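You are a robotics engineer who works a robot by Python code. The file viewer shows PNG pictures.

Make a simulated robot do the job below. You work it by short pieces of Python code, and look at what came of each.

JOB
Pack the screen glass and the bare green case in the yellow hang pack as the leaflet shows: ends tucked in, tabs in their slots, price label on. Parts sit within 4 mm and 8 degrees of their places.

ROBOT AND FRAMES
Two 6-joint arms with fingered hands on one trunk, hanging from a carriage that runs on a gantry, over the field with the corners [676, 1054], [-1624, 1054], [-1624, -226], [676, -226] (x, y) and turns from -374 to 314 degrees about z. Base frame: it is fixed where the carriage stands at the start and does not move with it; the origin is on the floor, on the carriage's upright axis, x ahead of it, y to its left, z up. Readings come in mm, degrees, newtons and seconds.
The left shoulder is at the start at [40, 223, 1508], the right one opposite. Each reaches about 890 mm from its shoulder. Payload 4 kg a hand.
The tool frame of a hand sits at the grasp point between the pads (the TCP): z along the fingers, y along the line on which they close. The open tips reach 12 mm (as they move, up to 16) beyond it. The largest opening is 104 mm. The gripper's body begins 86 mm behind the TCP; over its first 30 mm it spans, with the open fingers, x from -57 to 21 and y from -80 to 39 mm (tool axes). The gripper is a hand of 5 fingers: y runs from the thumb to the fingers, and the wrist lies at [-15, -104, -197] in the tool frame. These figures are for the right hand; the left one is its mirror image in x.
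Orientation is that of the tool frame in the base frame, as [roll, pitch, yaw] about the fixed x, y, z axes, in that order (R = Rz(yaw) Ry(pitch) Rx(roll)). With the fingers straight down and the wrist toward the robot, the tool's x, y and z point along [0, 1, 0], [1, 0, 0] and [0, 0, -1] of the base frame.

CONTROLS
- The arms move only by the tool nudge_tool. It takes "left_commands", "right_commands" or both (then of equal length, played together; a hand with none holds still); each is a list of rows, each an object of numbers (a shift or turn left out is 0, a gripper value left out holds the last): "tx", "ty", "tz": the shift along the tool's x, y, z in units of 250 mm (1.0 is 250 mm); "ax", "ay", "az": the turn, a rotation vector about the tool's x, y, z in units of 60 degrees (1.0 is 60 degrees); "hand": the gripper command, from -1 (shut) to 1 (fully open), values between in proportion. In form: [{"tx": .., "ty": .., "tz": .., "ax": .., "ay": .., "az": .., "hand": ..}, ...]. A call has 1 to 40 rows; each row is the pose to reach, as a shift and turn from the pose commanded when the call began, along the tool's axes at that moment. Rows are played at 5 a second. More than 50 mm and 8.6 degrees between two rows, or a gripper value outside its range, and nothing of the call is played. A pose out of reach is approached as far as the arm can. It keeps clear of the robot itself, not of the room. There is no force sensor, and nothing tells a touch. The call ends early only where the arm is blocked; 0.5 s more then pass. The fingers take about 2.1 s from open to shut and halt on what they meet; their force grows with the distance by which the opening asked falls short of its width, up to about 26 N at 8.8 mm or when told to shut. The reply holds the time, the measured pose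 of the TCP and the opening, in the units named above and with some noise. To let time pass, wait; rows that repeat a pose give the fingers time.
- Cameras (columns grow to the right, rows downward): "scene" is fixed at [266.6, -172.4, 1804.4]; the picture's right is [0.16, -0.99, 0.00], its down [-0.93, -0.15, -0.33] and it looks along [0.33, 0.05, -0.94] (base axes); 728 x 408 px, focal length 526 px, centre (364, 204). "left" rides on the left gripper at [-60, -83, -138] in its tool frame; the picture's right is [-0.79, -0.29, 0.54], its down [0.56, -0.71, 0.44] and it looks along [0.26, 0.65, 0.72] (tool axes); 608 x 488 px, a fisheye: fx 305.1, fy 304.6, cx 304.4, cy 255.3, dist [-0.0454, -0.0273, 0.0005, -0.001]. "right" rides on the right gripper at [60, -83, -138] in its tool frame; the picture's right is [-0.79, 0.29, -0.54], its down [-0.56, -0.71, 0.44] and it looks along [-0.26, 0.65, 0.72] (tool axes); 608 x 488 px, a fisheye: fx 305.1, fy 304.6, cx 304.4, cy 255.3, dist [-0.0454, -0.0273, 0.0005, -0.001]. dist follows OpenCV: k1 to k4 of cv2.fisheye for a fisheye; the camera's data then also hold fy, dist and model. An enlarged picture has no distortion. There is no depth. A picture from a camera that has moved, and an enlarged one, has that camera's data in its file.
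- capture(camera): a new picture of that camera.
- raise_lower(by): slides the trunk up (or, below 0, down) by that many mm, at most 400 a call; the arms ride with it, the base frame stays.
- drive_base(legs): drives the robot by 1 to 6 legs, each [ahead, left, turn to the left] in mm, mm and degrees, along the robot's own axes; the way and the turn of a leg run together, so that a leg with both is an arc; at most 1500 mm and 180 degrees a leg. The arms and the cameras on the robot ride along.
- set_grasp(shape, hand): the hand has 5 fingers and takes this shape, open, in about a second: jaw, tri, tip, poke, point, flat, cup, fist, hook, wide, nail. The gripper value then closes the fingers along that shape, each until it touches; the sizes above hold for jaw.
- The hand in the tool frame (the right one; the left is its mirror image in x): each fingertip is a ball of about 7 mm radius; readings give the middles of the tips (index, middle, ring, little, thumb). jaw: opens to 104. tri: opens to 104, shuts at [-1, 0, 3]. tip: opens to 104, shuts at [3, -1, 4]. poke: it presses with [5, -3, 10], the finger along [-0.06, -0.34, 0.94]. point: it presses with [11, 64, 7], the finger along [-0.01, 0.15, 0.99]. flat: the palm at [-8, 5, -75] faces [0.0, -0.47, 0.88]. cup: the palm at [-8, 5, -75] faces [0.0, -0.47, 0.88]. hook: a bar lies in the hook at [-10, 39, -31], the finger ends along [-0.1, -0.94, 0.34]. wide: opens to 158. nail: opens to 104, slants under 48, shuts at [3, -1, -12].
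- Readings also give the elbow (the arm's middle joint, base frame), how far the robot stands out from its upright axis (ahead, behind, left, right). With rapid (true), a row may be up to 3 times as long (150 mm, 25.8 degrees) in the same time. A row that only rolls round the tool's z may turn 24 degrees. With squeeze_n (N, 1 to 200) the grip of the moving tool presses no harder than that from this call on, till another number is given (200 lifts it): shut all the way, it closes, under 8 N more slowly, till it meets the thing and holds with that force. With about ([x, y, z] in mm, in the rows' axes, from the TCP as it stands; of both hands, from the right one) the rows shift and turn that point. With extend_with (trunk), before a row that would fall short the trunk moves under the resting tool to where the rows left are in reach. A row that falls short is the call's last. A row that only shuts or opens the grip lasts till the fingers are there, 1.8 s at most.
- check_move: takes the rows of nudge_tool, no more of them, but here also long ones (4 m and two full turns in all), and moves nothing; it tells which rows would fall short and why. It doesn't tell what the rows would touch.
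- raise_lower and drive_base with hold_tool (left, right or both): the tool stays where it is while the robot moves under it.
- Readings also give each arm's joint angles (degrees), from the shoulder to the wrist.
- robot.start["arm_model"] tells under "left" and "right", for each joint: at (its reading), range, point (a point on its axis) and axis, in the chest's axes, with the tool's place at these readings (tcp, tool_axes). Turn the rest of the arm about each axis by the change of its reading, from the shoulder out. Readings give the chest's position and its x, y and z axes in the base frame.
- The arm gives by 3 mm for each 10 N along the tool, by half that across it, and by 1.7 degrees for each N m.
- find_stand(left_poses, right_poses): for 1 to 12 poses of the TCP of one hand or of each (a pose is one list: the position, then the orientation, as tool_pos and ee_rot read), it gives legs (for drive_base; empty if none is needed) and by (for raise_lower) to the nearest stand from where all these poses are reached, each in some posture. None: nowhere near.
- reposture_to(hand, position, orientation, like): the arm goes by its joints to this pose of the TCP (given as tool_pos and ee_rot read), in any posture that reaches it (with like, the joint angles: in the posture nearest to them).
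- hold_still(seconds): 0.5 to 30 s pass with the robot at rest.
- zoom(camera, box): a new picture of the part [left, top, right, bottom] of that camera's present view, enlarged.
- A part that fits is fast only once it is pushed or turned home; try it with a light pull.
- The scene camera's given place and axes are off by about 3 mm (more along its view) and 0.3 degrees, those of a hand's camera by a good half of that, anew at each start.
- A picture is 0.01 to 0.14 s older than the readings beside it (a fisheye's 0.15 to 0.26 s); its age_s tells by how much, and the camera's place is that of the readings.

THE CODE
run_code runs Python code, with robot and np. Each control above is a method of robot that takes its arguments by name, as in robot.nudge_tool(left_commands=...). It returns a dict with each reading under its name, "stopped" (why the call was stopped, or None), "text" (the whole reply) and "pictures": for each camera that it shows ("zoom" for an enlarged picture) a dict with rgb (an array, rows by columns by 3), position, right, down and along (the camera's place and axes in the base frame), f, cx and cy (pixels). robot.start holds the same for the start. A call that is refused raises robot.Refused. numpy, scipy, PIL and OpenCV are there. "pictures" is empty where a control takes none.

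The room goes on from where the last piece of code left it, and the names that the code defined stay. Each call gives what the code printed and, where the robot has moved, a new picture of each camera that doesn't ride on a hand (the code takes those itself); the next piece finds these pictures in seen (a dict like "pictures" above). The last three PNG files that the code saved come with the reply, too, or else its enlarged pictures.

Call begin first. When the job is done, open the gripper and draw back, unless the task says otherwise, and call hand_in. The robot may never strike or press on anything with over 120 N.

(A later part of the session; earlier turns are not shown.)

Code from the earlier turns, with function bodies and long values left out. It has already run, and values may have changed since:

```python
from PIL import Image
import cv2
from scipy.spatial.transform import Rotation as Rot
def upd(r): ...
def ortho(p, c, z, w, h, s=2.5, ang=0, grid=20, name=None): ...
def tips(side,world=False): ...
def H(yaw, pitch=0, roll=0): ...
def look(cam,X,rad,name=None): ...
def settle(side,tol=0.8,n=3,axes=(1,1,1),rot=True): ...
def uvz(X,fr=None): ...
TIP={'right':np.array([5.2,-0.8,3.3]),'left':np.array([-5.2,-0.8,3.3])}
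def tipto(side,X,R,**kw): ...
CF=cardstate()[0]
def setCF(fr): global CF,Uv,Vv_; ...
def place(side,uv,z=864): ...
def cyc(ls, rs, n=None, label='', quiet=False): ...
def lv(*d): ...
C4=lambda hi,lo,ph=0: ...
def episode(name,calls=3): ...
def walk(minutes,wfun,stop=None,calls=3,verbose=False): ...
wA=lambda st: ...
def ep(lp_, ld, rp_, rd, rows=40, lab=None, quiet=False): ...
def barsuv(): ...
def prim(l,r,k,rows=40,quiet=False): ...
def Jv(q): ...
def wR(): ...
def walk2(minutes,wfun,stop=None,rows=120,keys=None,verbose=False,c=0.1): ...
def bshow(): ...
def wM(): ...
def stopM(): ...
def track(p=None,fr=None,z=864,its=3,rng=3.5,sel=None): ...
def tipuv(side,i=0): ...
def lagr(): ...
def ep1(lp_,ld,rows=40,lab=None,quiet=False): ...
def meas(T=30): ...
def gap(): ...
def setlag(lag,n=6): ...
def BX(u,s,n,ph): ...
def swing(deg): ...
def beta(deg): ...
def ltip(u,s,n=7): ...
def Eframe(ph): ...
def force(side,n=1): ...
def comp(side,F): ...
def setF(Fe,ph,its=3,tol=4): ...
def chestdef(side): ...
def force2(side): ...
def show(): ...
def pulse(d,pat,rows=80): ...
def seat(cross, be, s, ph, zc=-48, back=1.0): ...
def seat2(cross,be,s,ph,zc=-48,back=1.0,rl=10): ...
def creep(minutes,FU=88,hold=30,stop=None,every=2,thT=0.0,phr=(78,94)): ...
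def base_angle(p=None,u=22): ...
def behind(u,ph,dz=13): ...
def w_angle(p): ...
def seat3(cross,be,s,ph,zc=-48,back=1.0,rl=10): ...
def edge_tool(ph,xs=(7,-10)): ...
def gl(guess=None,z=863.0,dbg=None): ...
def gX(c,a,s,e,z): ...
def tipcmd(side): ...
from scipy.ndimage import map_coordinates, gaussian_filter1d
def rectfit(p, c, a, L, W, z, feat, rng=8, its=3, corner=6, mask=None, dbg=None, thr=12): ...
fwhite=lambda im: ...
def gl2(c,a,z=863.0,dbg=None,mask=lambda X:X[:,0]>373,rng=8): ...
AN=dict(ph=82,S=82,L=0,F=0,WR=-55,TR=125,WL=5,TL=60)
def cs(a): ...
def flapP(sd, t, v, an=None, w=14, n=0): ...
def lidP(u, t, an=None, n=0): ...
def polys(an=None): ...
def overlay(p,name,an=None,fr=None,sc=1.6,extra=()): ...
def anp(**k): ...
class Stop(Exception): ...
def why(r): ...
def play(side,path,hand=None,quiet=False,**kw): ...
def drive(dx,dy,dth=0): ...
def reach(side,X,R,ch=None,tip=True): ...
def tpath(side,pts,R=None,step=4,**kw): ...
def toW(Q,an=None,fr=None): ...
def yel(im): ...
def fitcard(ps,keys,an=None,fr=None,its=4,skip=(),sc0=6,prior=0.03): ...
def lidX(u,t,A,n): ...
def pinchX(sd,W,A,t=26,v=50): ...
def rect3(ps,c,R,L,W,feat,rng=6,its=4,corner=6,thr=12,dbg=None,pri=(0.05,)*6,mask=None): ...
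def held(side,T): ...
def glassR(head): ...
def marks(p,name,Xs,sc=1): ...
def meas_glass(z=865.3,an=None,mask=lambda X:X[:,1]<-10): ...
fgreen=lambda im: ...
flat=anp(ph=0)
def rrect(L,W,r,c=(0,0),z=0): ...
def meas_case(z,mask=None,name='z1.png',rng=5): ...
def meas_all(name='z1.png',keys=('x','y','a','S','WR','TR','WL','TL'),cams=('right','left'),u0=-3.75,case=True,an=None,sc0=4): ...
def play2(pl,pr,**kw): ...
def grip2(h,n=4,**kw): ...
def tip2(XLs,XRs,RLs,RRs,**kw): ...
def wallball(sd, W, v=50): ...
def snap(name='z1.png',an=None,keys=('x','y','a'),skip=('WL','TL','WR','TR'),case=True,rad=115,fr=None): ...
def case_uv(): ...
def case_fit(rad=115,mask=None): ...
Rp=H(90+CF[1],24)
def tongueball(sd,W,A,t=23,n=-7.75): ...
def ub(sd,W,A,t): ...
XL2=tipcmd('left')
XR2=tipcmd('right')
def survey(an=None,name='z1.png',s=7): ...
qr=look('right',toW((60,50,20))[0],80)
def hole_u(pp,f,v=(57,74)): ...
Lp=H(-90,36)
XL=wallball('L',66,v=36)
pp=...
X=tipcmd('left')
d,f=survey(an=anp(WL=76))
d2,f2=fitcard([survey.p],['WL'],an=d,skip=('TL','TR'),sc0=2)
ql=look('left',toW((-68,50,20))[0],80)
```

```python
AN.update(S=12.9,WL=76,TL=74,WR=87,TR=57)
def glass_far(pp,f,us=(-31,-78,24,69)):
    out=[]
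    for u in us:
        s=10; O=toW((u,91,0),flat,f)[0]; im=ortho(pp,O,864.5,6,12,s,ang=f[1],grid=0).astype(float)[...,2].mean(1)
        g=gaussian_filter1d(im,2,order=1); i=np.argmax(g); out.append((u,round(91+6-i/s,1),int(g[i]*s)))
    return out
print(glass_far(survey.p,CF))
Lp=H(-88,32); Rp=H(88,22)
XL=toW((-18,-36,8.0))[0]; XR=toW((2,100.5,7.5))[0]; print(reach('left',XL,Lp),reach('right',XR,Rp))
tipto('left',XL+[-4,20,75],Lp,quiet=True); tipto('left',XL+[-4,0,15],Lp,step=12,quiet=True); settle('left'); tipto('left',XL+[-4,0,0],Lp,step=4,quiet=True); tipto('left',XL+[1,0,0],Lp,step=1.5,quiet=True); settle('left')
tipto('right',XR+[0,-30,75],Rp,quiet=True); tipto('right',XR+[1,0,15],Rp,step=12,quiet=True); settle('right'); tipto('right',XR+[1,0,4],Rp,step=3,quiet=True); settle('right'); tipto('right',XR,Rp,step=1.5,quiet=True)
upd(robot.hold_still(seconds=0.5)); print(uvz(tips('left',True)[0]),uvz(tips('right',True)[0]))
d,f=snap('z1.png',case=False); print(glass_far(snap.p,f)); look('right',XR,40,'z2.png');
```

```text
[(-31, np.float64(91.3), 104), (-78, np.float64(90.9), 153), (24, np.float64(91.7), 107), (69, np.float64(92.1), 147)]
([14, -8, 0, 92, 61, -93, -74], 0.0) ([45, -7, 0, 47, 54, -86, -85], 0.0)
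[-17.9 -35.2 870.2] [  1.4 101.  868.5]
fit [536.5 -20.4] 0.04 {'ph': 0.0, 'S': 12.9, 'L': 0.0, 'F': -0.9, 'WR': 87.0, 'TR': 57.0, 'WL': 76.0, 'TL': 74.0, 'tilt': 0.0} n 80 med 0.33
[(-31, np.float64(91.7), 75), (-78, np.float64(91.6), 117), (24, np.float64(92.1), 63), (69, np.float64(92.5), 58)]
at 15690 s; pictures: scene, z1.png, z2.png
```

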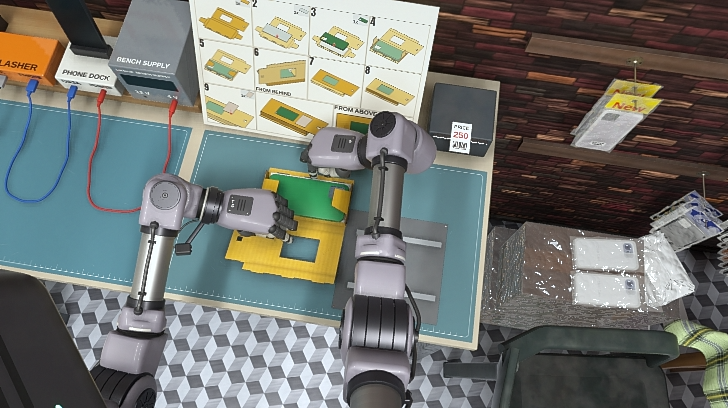

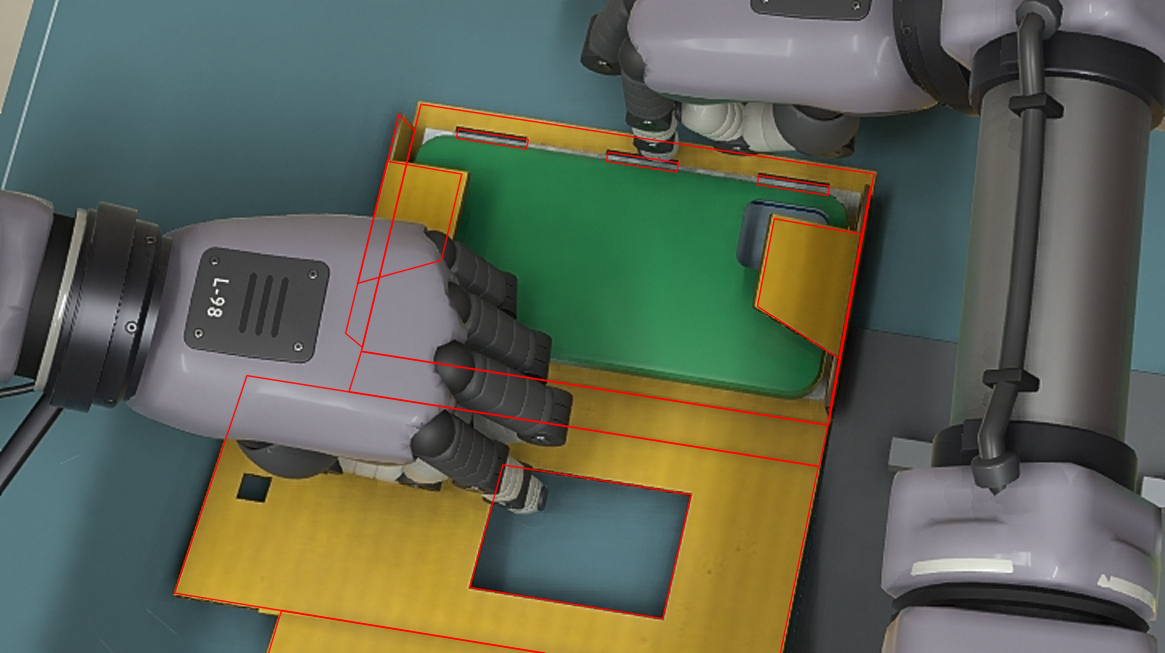

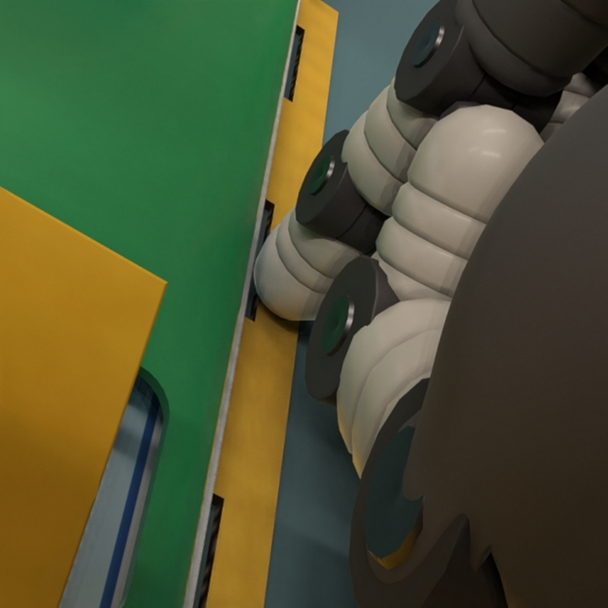

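```python
def ledge(pp,f,us=(-78,-31,69)):
    out=[]
    for u in us:
        s=10; O=toW((u,95,0),flat,f)[0]; im=ortho(pp,O,864.5,6,26,s,ang=f[1],grid=0).astype(float).mean(1)
        gb=gaussian_filter1d(im[:,2],2,order=1); gr=gaussian_filter1d(im[:,0]-im[:,2],2,order=1)
        j=np.argmax(gr[:140]); i=j+60+np.argmax(gb[j+60:]); out.append(round(101.5-0.8-(i-j)/s,1))
    return out
print(ledge(survey.p,CF),ledge(snap.p,f))
X=tipcmd('right')
for k in range(12):
    X=X+[-(2 if k==0 else 1),0,0]; tipto('right',X,Rp,step=0.7,quiet=True)
    pp=look('scene',toW((-4,50,8),flat)[0],100); L=ledge(pp,CF); print(k,uvz(X).round(1),uvz(tips('right',True)[0]),L)
    if np.mean(L)<88.9: break
overlay(pp,'z1.png'); look('right',XR,40,'z2.png');
```

```text
[np.float64(91.0), np.float64(91.2), np.float64(91.7)] [np.float64(91.0), np.float64(91.1), np.float64(91.8)]
0 [  2.   98.5 869. ] [  2.3  98.7 867.6] [np.float64(90.6), np.float64(90.6), np.float64(90.5)]
1 [  2.   97.5 869. ] [  1.4  96.7 869.1] [np.float64(89.0), np.float64(88.6), np.float64(88.4)]
at 15692 s; pictures: scene, z1.png, z2.png
```

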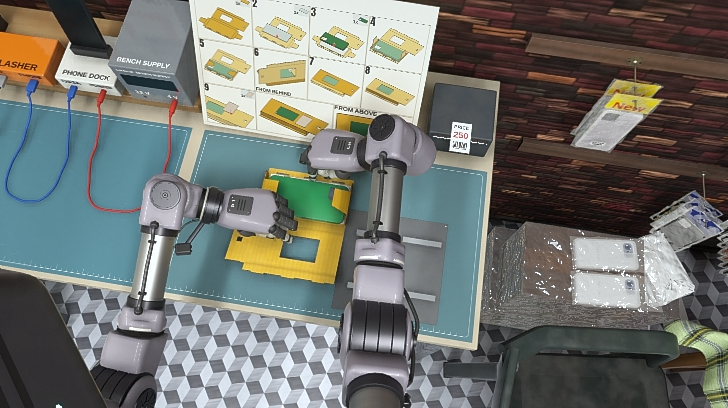

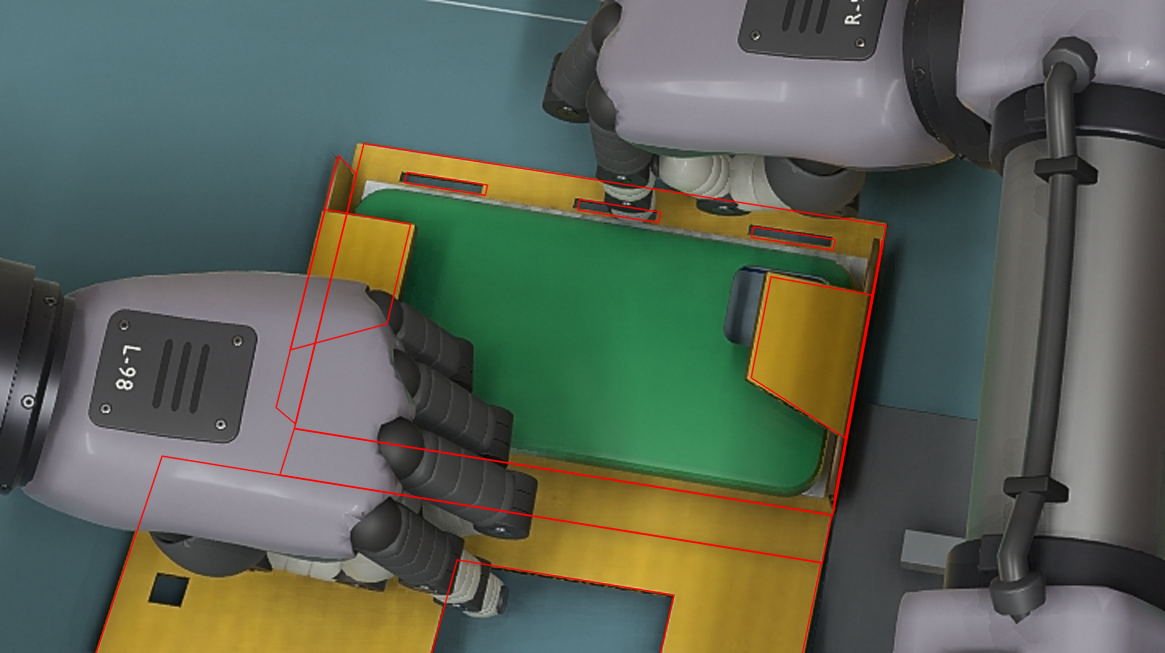

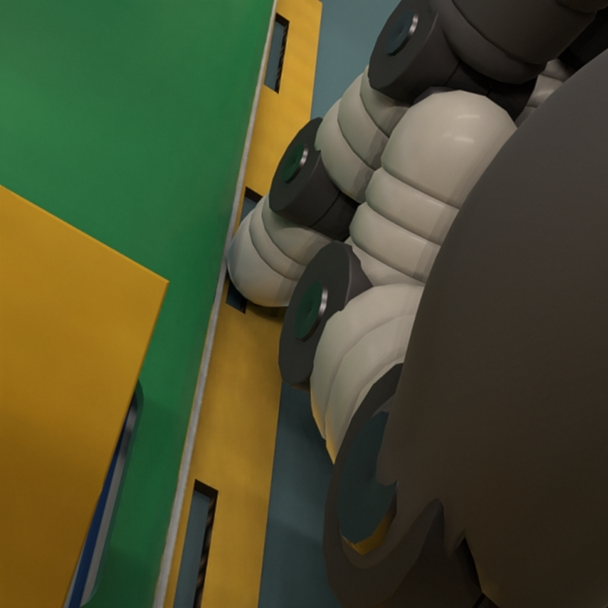

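```python
X=tipcmd('right'); tpath('right',[X+[1,0,3],X+[4,0,12],X+[4,-10,60]],Rp,step=3,quiet=True); tipto('right',[600,-185,950],H(88,22),quiet=True)
X=tipcmd('left'); tpath('left',[X+[-4,-3,2],X+[-5,-3,25],X+[-5,20,75]],Lp,step=4,quiet=True); tipto('left',[575,165,950],H(-88,22),quiet=True); upd(robot.hold_still(seconds=0.5))
d,f=survey(); setCF(f); print('hole',hole_u(survey.p,f),ledge(survey.p,f))
```

```text
fit [536.5 -20.6] 0.1 {'ph': 0.0, 'S': 12.7, 'L': 0.0, 'F': -0.9, 'WR': 87.0, 'TR': 57.0, 'WL': 76.0, 'TL': 74.0, 'tilt': 0.0} n 116 med 0.16
case v 46.6 ang -0.24
hole 37.0 [np.float64(88.4), np.float64(88.1), np.float64(87.8)]
at 15705 s; pictures: scene, z1.png
```

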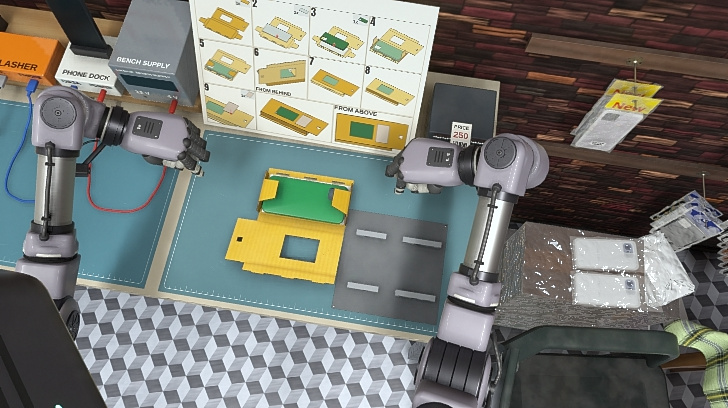

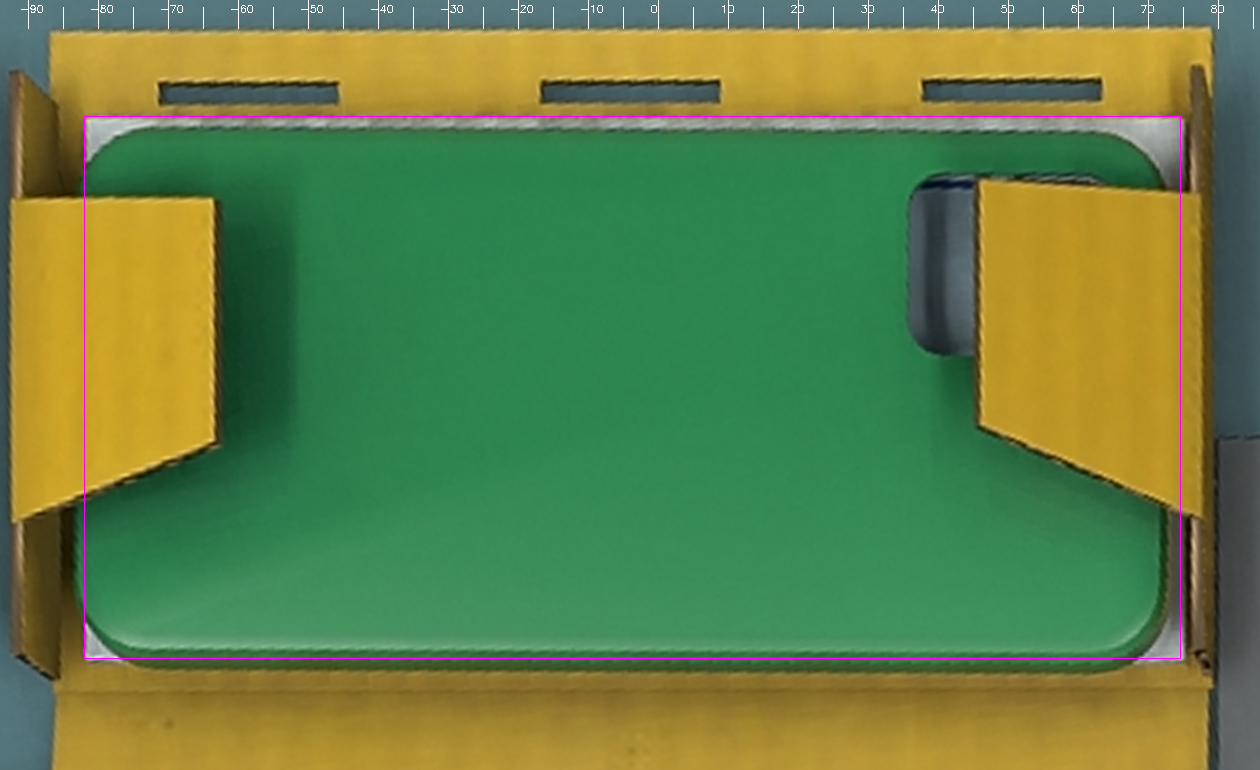

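```python
Rp=H(88,24)
X0=toW((-3,-4,10.3))[0]; print(reach('right',X0,Rp))
tipto('right',X0+[0,-30,80],Rp,quiet=True); tipto('right',X0+[0,0,20],Rp,step=15,quiet=True); settle('right'); tipto('right',X0,Rp,step=4,quiet=True); settle('right')
def case_v(pp,f):
    def mk(X):
        q=uvz(np.c_[X,np.zeros(len(X))],f); return (q[:,0]<-22)&(q[:,0]>-72)
    c2,a2,info=rectfit(pp,toW((-4.5,48,0),flat,f)[0],f[1]-90,154,75.6,869.8,fgreen,corner=14,thr=8,rng=5,mask=mk)
    q=uvz(np.r_[c2,0],f); da=a2+90-f[1]; return round(q[1],1),round(da,2)
v=-4
for k in range(14):
    v+=(4 if k==0 else 1); tipto('right',toW((-3,v,10.3))[0],Rp,step=0.7,quiet=True)
    pp=look('scene',toW((-4,40,8),flat)[0],100); cv=case_v(pp,CF); print(v,uvz(tips('right',True)[0]),cv,ledge(pp,CF,(-78,-31)))
    if cv[0]>48.6: break
X=tipcmd('right'); tpath('right',[X+[-7,0,1],X+[-10,0,30]],Rp,step=3,quiet=True); tipto('right',X+[0,-40,90],Rp,quiet=True); tipto('right',[588,-180,955],H(88,22),quiet=True); upd(robot.hold_still(seconds=0.5))
d,f=survey(); setCF(f); print('hole',hole_u(survey.p,f),ledge(survey.p,f))
```

```text
([21, -9, 0, 86, 53, -97, -74], 0.0)
0 [ -5.1  -1.4 871.7] (np.float64(46.4), np.float64(-0.25)) [np.float64(88.4), np.float64(88.2)]
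1 [ -4.9  -1.5 871.8] (np.float64(46.4), np.float64(-0.28)) [np.float64(88.3), np.float64(88.2)]
2 [ -5.7   0.  871.2] (np.float64(46.3), np.float64(-0.35)) [np.float64(88.4), np.float64(88.2)]
3 [ -4.5   2.4 870.6] (np.float64(46.4), np.float64(-0.33)) [np.float64(88.4), np.float64(88.2)]
4 [ -4.9   3.4 871.4] (np.float64(46.4), np.float64(-0.29)) [np.float64(88.3), np.float64(88.2)]
5 [ -5.    4.9 870.6] (np.float64(47.2), np.float64(0.14)) [np.float64(88.6), np.float64(88.5)]
6 [ -4.7   5.5 871.2] (np.float64(48.4), np.float64(-0.23)) [np.float64(88.6), np.float64(88.3)]
7 [ -4.6   5.6 871.2] (np.float64(48.5), np.float64(-0.19)) [np.float64(88.6), np.float64(88.5)]
8 [ -5.    8.1 871.1] (np.float64(49.7), np.float64(-0.07)) [np.float64(88.7), np.float64(90.5)]
fit [536.5 -20.6] 0.08 {'ph': 0.0, 'S': 11.3, 'L': 0.0, 'F': -0.9, 'WR': 87.0, 'TR': 57.0, 'WL': 76.0, 'TL': 74.0, 'tilt': 0.0} n 114 med 0.16
case v 50.0 ang 0.17
hole 37.25 [np.float64(88.7), np.float64(89.9), np.float64(88.6)]
at 15723 s; pictures: scene, z1.png
```

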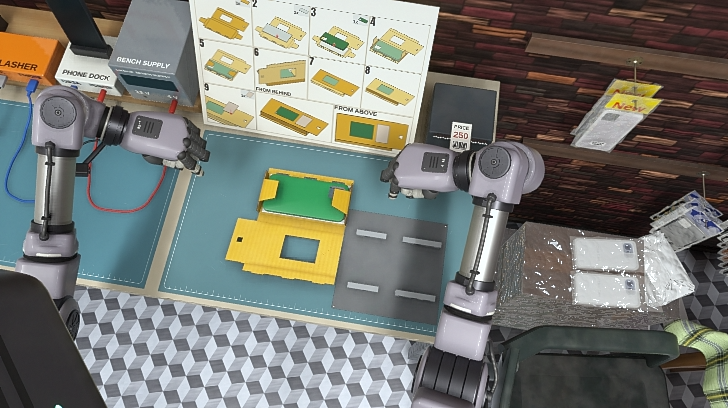

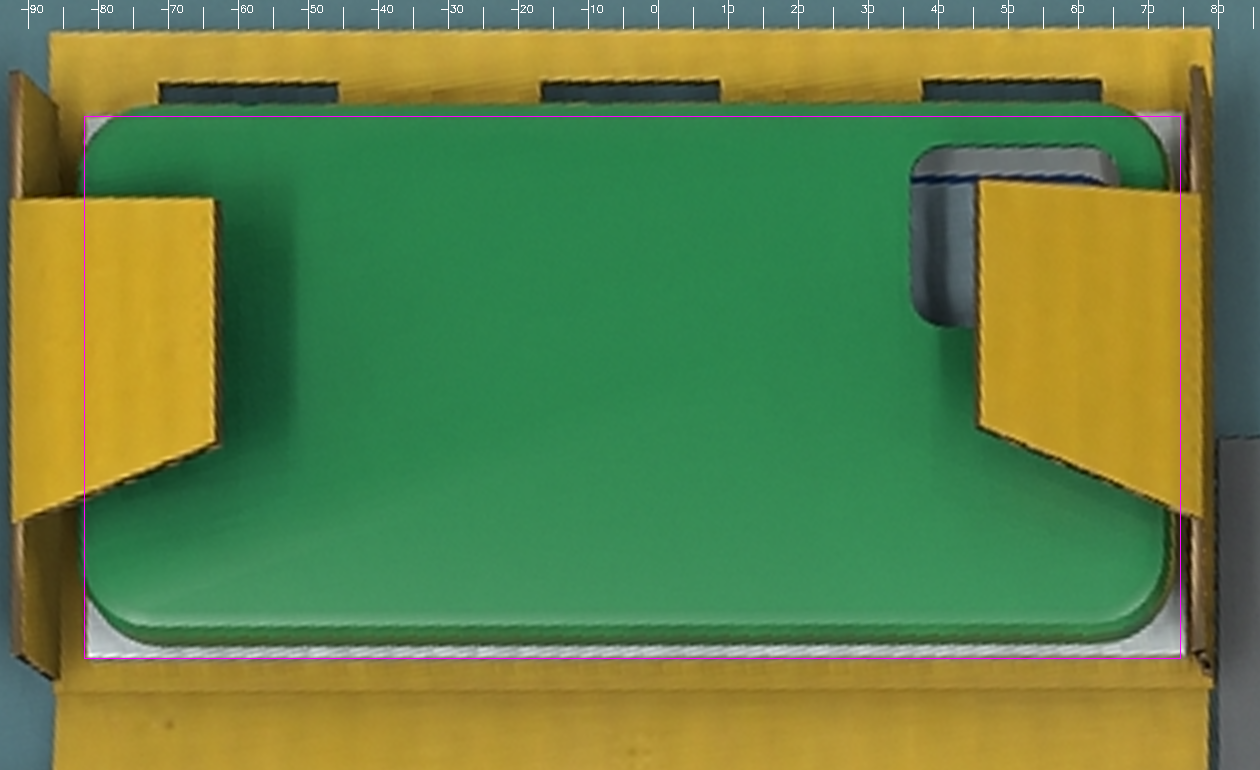

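```python
AN.update(S=11.3)
def body(side,X,R):
    sg=1 if side=='right' else -1
    pts=dict(cam=(60,-83,-138),thumbbase=(20,-55,-86),thumb=(6,-25,-40),wrist=(-15,-104,-197),little=(-57,20,-60),knuck=(-10,30,-40))
    p=np.array(X)-R.apply(TIP[side]); return {k:(p+R.apply([sg*v[0],v[1],v[2]])).round(0).tolist() for k,v in pts.items()}
def edgeX(A,u=-31,t=116.5,n=0):
    L=min(24,max(0,0.46*(A-11.3))); return toW(lidP(u,t,anp(S=A-L,L=L,F=0),n))[0]
for yaw,pit,rol in ((-88,15,42),(-70,20,40),(-60,25,35)):
    R=H(yaw,pit,rol); print(yaw,pit,rol,'finger dir',R.apply([0.06,-0.34,0.94]).round(2))
    for A in (11.3,60,125):
        X=edgeX(A)+[-5.5,0,-5.5]; print('  ',A,X.round(0),reach('left',X,R))
    print('  ',body('left',edgeX(11.3)+[-5.5,0,-5.5],R))
```

```text
-88 15 42 finger dir [ 0.7  0.2 -0.7]
   11.3 [424.  10. 879.] ([-20, -23, 0, 126, 42, -76, -112], 25.8)
   60 [475.  10. 953.] ([-7, -23, 0, 129, 38, -86, -100], 31.9)
   125 [598.  11. 954.] ([12, -23, 0, 108, 28, -78, -96], 3.4)
   {'cam': [285.0, 103.0, 923.0], 'thumbbase': [351.0, 75.0, 919.0], 'thumb': [393.0, 41.0, 902.0], 'wrist': [300.0, 148.0, 1008.0], 'little': [428.0, 14.0, 969.0], 'knuck': [407.0, -9.0, 927.0]}
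-70 20 40 finger dir [ 0.6  0.3 -0.8]
   11.3 [424.  10. 879.] ([-25, -23, 0, 126, 47, -61, -109], 46.6)
   60 [475.  10. 953.] ([-13, -23, 0, 130, 39, -72, -94], 56.3)
   125 [598.  11. 954.] ([8, -23, 0, 110, 27, -66, -87], 30.5)
   {'cam': [264.0, 61.0, 918.0], 'thumbbase': [335.0, 54.0, 915.0], 'thumb': [385.0, 33.0, 900.0], 'wrist': [265.0, 116.0, 999.0], 'little': [427.0, 23.0, 968.0], 'knuck': [413.0, -8.0, 929.0]}
-60 25 35 finger dir [ 0.5  0.3 -0.8]
   11.3 [424.  10. 879.] ([-27, -23, 0, 125, 51, -54, -104], 51.5)
   60 [475.  10. 953.] ([-15, -23, 0, 130, 40, -66, -87], 62.8)
   125 [598.  11. 954.] ([6, -23, 0, 110, 27, -61, -79], 38.1)
   {'cam': [260.0, 43.0, 920.0], 'thumbbase': [331.0, 45.0, 914.0], 'thumb': [383.0, 29.0, 899.0], 'wrist': [255.0, 107.0, 994.0], 'little': [427.0, 33.0, 966.0], 'knuck': [418.0, -4.0, 931.0]}
at 15723 s; pictures: none, as the robot has not moved
```

```python
for cy in (-40,-80):
  ch=(np.array([20,cy,1305.]),Rot.identity())
  print(cy,'right hold',reach('right',toW((66,97.5,7.5))[0],H(88,30),ch))
  for yaw,pit,rol in ((-88,25,35),(-100,25,35),(-88,28,25),(-110,25,30)):
    R=H(yaw,pit,rol); print(' ',yaw,pit,rol,'dir',R.apply([0.06,-0.34,0.94]).round(2),[reach('left',edgeX(A,-79)+[-5.5,0,-5.5],R,ch) for A in (11.3,70,125)], body('left',edgeX(11.3,-79)+[-5.5,0,-5.5],R)['cam'])
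```

```text
-40 right hold ([54, -1, 0, 26, 67, -84, -98], 0.0)
  -88 25 35 dir [ 0.6  0.  -0.8] [([-15, 2, 0, 125, 61, -69, -91], 0.0), ([0, 1, 0, 126, 56, -78, -78], 0.0), ([16, 1, 0, 104, 57, -75, -83], 0.0)] [294.0, 164.0, 920.0]
  -100 25 35 dir [ 0.6 -0.1 -0.8] [([-9, 8, 0, 120, 71, -77, -95], 0.0), ([5, 8, 0, 120, 70, -83, -82], 0.0), ([22, 5, 0, 96, 69, -83, -90], 0.0)] [319.0, 189.0, 920.0]
  -88 28 25 dir [ 0.5 -0.1 -0.9] [([-10, 6, 0, 122, 67, -75, -83], 0.0), ([5, 6, 0, 121, 65, -82, -70], 0.0), ([22, 4, 0, 97, 64, -81, -78], 0.0)] [310.0, 176.0, 932.0]
  -110 25 30 dir [ 0.5 -0.2 -0.8] [([-1, 10, 0, 113, 77, -90, -95], 0.0), ([13, 9, 0, 111, 78, -95, -84], 0.0), ([31, 6, 0, 84, 74, -95, -95], 0.0)] [352.0, 207.0, 929.0]
-80 right hold ([56, -4, 0, 23, 66, -80, -98], 0.0)
  -88 25 35 dir [ 0.6  0.  -0.8] [([-16, 14, 0, 125, 69, -62, -90], 0.0), ([-1, 13, 0, 126, 65, -71, -76], 0.0), ([16, 9, 0, 104, 65, -74, -83], 0.0)] [294.0, 164.0, 920.0]
  -100 25 35 dir [ 0.6 -0.1 -0.8] [([-10, 19, 0, 119, 80, -71, -96], 0.0), ([5, 18, 0, 119, 79, -78, -83], 0.0), ([22, 12, 0, 95, 75, -82, -91], 0.0)] [319.0, 189.0, 920.0]
  -88 28 25 dir [ 0.5 -0.1 -0.9] [([-11, 17, 0, 121, 76, -69, -83], 0.0), ([4, 17, 0, 120, 74, -76, -70], 0.0), ([22, 11, 0, 96, 71, -80, -78], 0.0)] [310.0, 176.0, 932.0]
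  -110 25 30 dir [ 0.5 -0.2 -0.8] [([-1, 18, 0, 112, 85, -86, -96], 0.0), ([13, 18, 0, 110, 86, -91, -85], 0.0), ([31, 11, 0, 82, 79, -95, -96], 0.0)] [352.0, 207.0, 929.0]
at 15723 s; pictures: none, as the robot has not moved
```

```python
drive(5,-30)
Rp=H(88,30); XR=toW((70,98.3,7.3))[0]; print(reach('right',XR,Rp))
Lp=H(-96,25,35); uL=-45
X0=edgeX(11.3,uL)+[-6.2,0,-4.7]; print(X0,[reach('left',edgeX(A,uL)+[-5.5,0,-5.5],Lp) for A in (11.3,70,125)])
tipto('right',XR+[0,-30,70],Rp,quiet=True); tipto('right',XR+[0,0,15],Rp,step=12,quiet=True); settle('right'); tipto('right',XR+[0,0,3],Rp,step=3,quiet=True); settle('right'); tipto('right',XR+[0,0,-2],Rp,step=1.5,quiet=True)
print(uvz(tips('right',True)[0]),force('right'))
tipto('left',[470,120,960],H(-92,25,15),quiet=True); tipto('left',X0+[-22,10,30],Lp,quiet=True); tipto('left',X0+[-14,0,-5],Lp,step=8,quiet=True); settle('left')
print(uvz(tips('left',True)[0]))
d,f=snap('z1.png',case=False,rad=150); look('left',X0,60,'z2.png'); look('right',toW((60,40,15))[0],70,'z3.png');
```

```text
['robot x, y, heading: [40.9, -25.9, -1.2]', 'chest position: [41.2, -24.1, 1305.4]'] []
left pos [585.6 134.8 954.9] rot [158.1  -0.2   1.9] w 0.1 err [0. 0. 0.] J [  30.    13.     0.    87.6   73.8 -101.9  -64.9] t 15724.5
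right pos [ 597.5 -209.5  954.2] rot [158.   -0.2 178. ] w 0.2 err [0. 0. 0.] J [  35.2   12.2    0.    78.7   72.7 -103.8  -69.6] t 15724.5
([45, 0, 0, 44, 67, -89, -91], 0.0)
[423.   24.3 879.6] [([-15, -6, 0, 126, 58, -79, -97], 0.0), ([0, -6, 0, 127, 55, -87, -83], 0.0), ([16, -3, 0, 105, 57, -82, -86], 0.0)]
[ 69.3  99.  868.2] [-7.6 -0.6 -5.2]
[ -43.7 -127.7  875.2]
fit [536.1 -19.9] -0.34 {'ph': 0.0, 'S': 11.3, 'L': 0.0, 'F': -0.9, 'WR': 87.0, 'TR': 57.0, 'WL': 76.0, 'TL': 74.0, 'tilt': 0.0} n 150 med 0.18
at 15738 s; pictures: scene, z1.png, z2.png, z3.png
```

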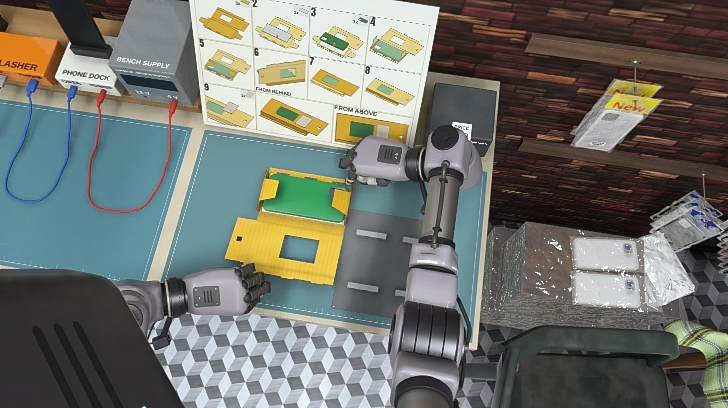

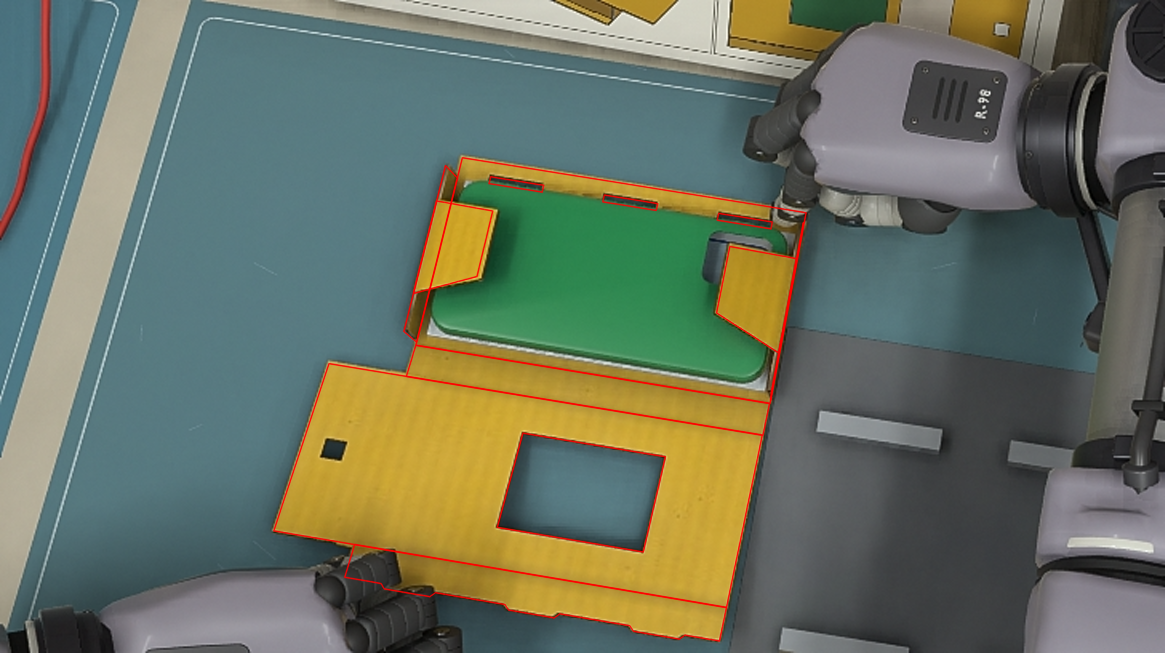

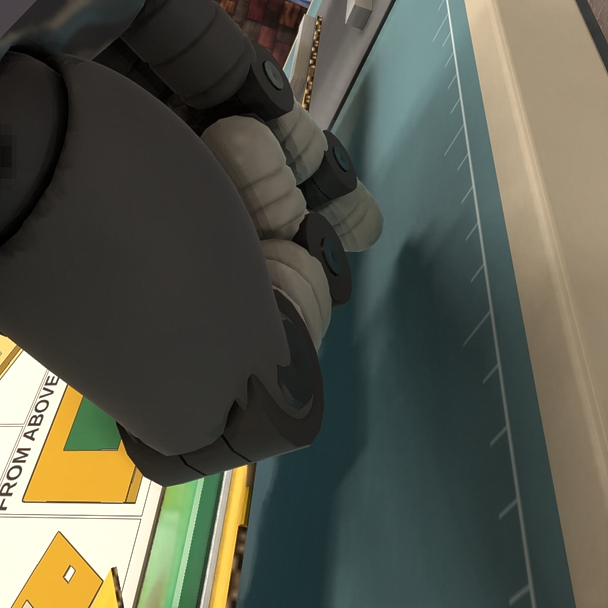

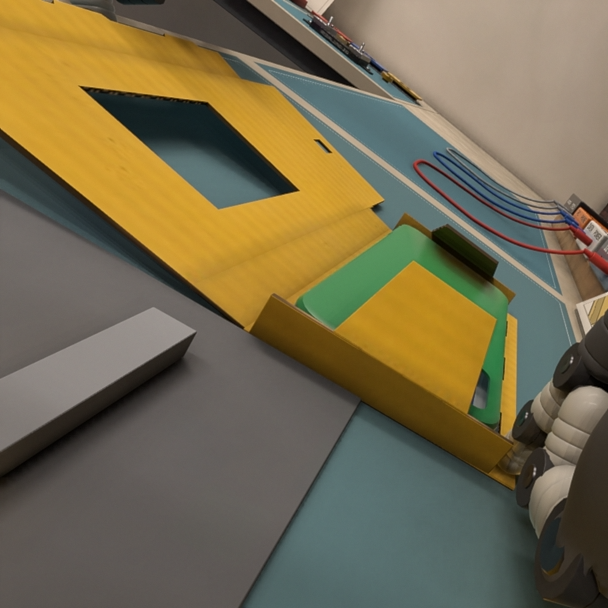

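```python
setCF(f)
def pushX(A):
    w=np.clip((A-11.3)/45,0,1)
    return (1-w)*(edgeX(A,uL)+[-4.5,0,-8.5])+w*edgeX(A,uL,109,-7.75)
tpath('left',[pushX(11.3)],Lp,step=2.5,quiet=True)
tpath('left',[pushX(A) for A in np.arange(13,62,2)],Lp,step=5,quiet=True); upd(robot.hold_still(seconds=0.5))
def lidfit(an,name='z1.png',keys=('x','y','a','S','L'),cam='right',X=None,rad=95,sc0=8,use_hand=False):
    pp=look('scene',toW((-10,25,30),flat)[0],150); q=look(cam,toW((60,25,35),flat)[0] if X is None else X,rad)
    d,f=fitcard([pp]+([q] if use_hand else []),list(keys),an=an,skip=('WL','TL','WR','TR'),sc0=sc0)
    overlay(pp,name,d,f); overlay(q,'z2.png',d,f,sc=1.5); lidfit.p=pp; lidfit.q=q
    return d,f
d,f=lidfit(anp(S=42,L=19)); print(uvz(tips('left',True)[0]))
```

```text
fit [539.9 -11.4] -3.3 {'ph': 0.0, 'S': 63.3, 'L': -11.8, 'F': -0.9, 'WR': 87.0, 'TR': 57.0, 'WL': 76.0, 'TL': 74.0, 'tilt': 0.0} n 147 med 0.4
[-44.4 -57.2 947.9]
at 15747 s; pictures: scene, z1.png, z2.png
```

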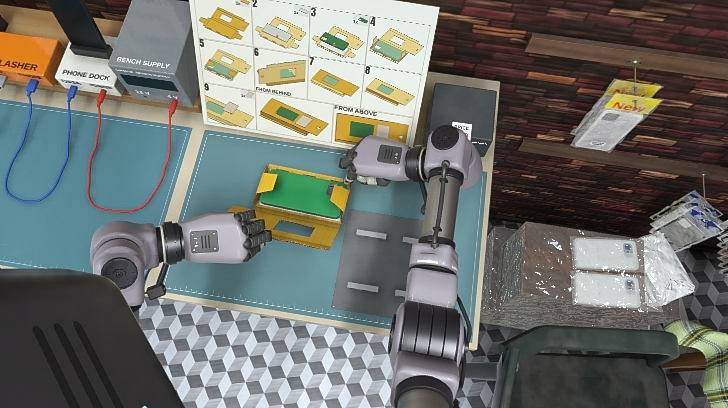

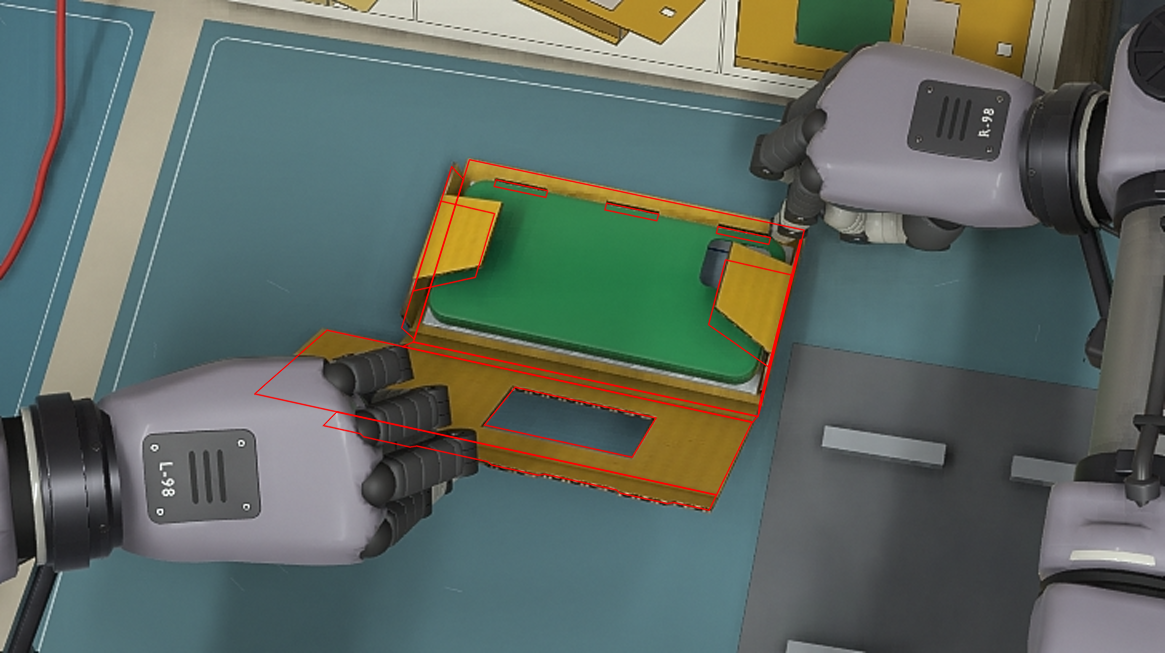

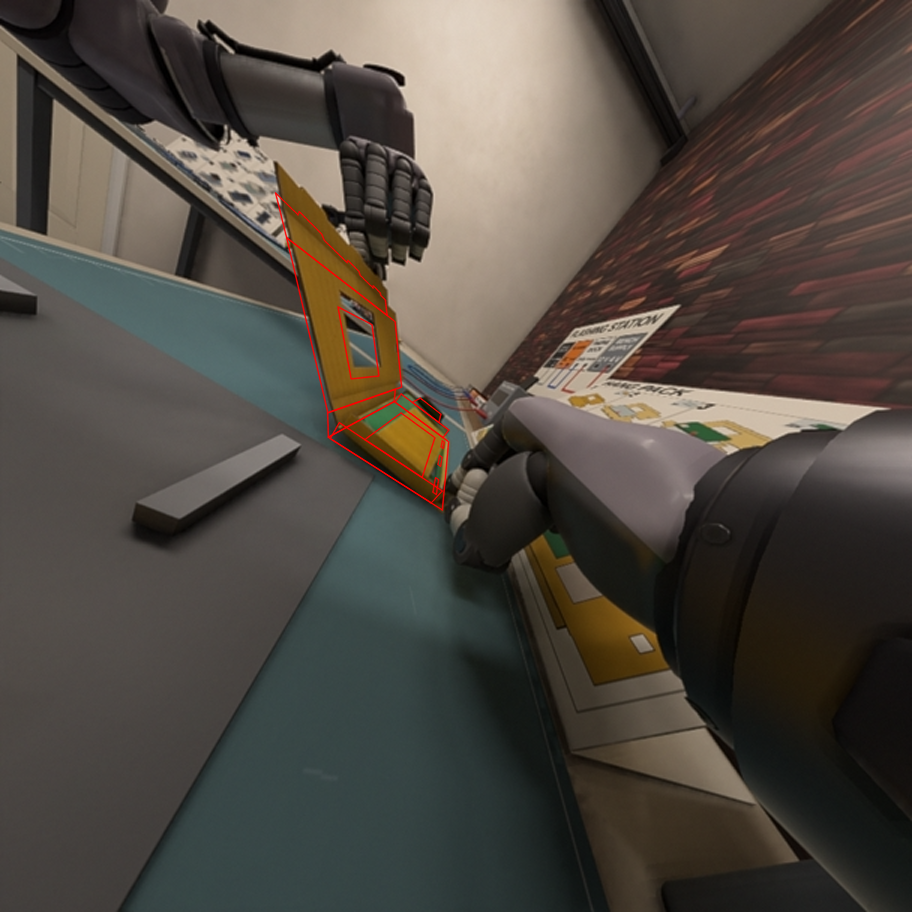

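```python
print(uvz(tips('right',True)[0]),force('right'))
q=look('right',toW((72,50,15))[0],45,'z1.png')
pp=look('scene',toW((-4,45,10),flat)[0],100,'z2.png')
look('left',toW((-80,20,30))[0],60,'z3.png');
```

```text
[ 67.6  99.2 866.9] [-6.9  1.1 -1.7]
at 15747 s; pictures: z1.png, z2.png, z3.png
```

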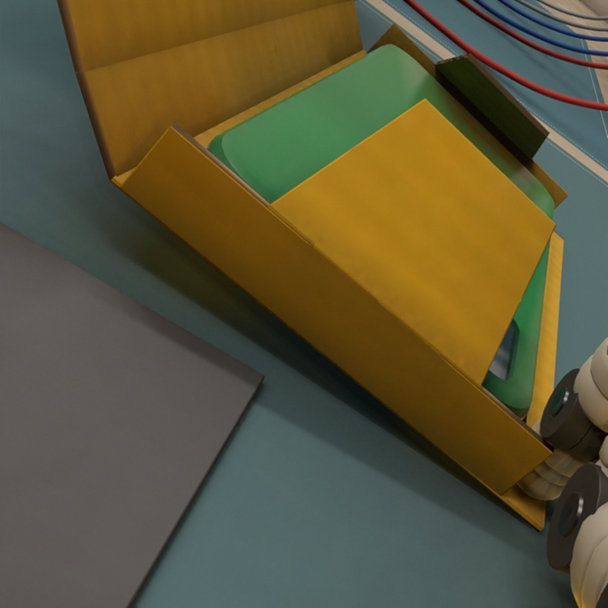

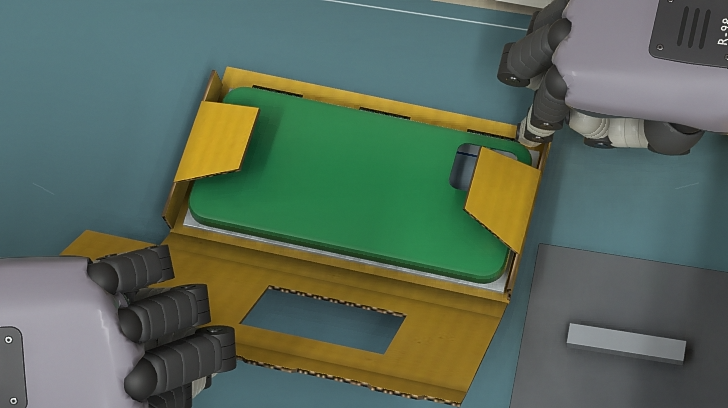

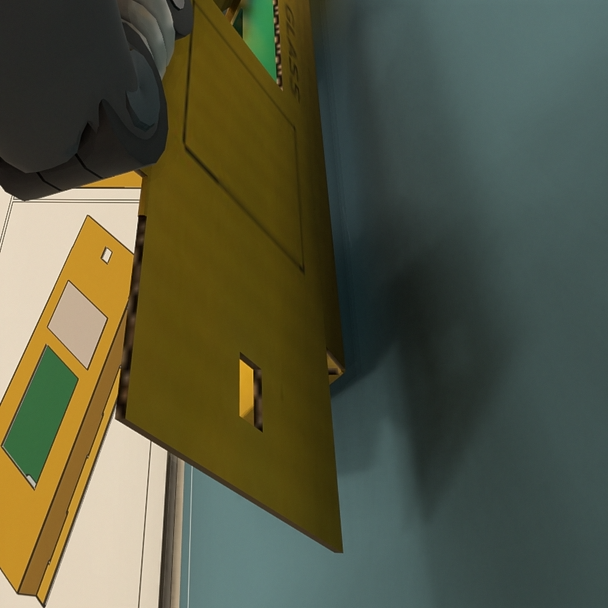

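```python
tpath('left',[pushX(A) for A in np.arange(59,17,-2)],Lp,step=5,quiet=True)
X=tipcmd('left'); tipto('left',X+[-25,0,0],Lp,step=6,quiet=True); tipto('left',[410,110,960],H(-92,25,15),quiet=True)
X=tipcmd('right'); tpath('right',[X+[0,0,4],X+[3,0,15],X+[3,-10,60]],Rp,step=3,quiet=True); tipto('right',[590,-185,950],H(88,22),quiet=True); upd(robot.hold_still(seconds=0.5))
d,f=lidfit(anp(S=25,L=0),name='z0.png',keys=('x','y','a','S')); AN.update(S=d['S']); setCF(f)
d,f=survey(); setCF(f); print('hole',hole_u(survey.p,f),ledge(survey.p,f))
```

```text
fit [539.4 -12.7] -3.09 {'ph': 0.0, 'S': 23.2, 'L': 0.0, 'F': -0.9, 'WR': 87.0, 'TR': 57.0, 'WL': 76.0, 'TL': 74.0, 'tilt': 0.0} n 182 med 0.21
fit [539.7 -12.8] -3.29 {'ph': 0.0, 'S': 22.8, 'L': 0.0, 'F': -0.9, 'WR': 87.0, 'TR': 57.0, 'WL': 76.0, 'TL': 74.0, 'tilt': 0.0} n 150 med 0.14
case v 50.2 ang 0.11
hole 37.375 [np.float64(88.7), np.float64(89.9), np.float64(88.7)]
at 15761 s; pictures: scene, z0.png, z2.png, z1.png
```

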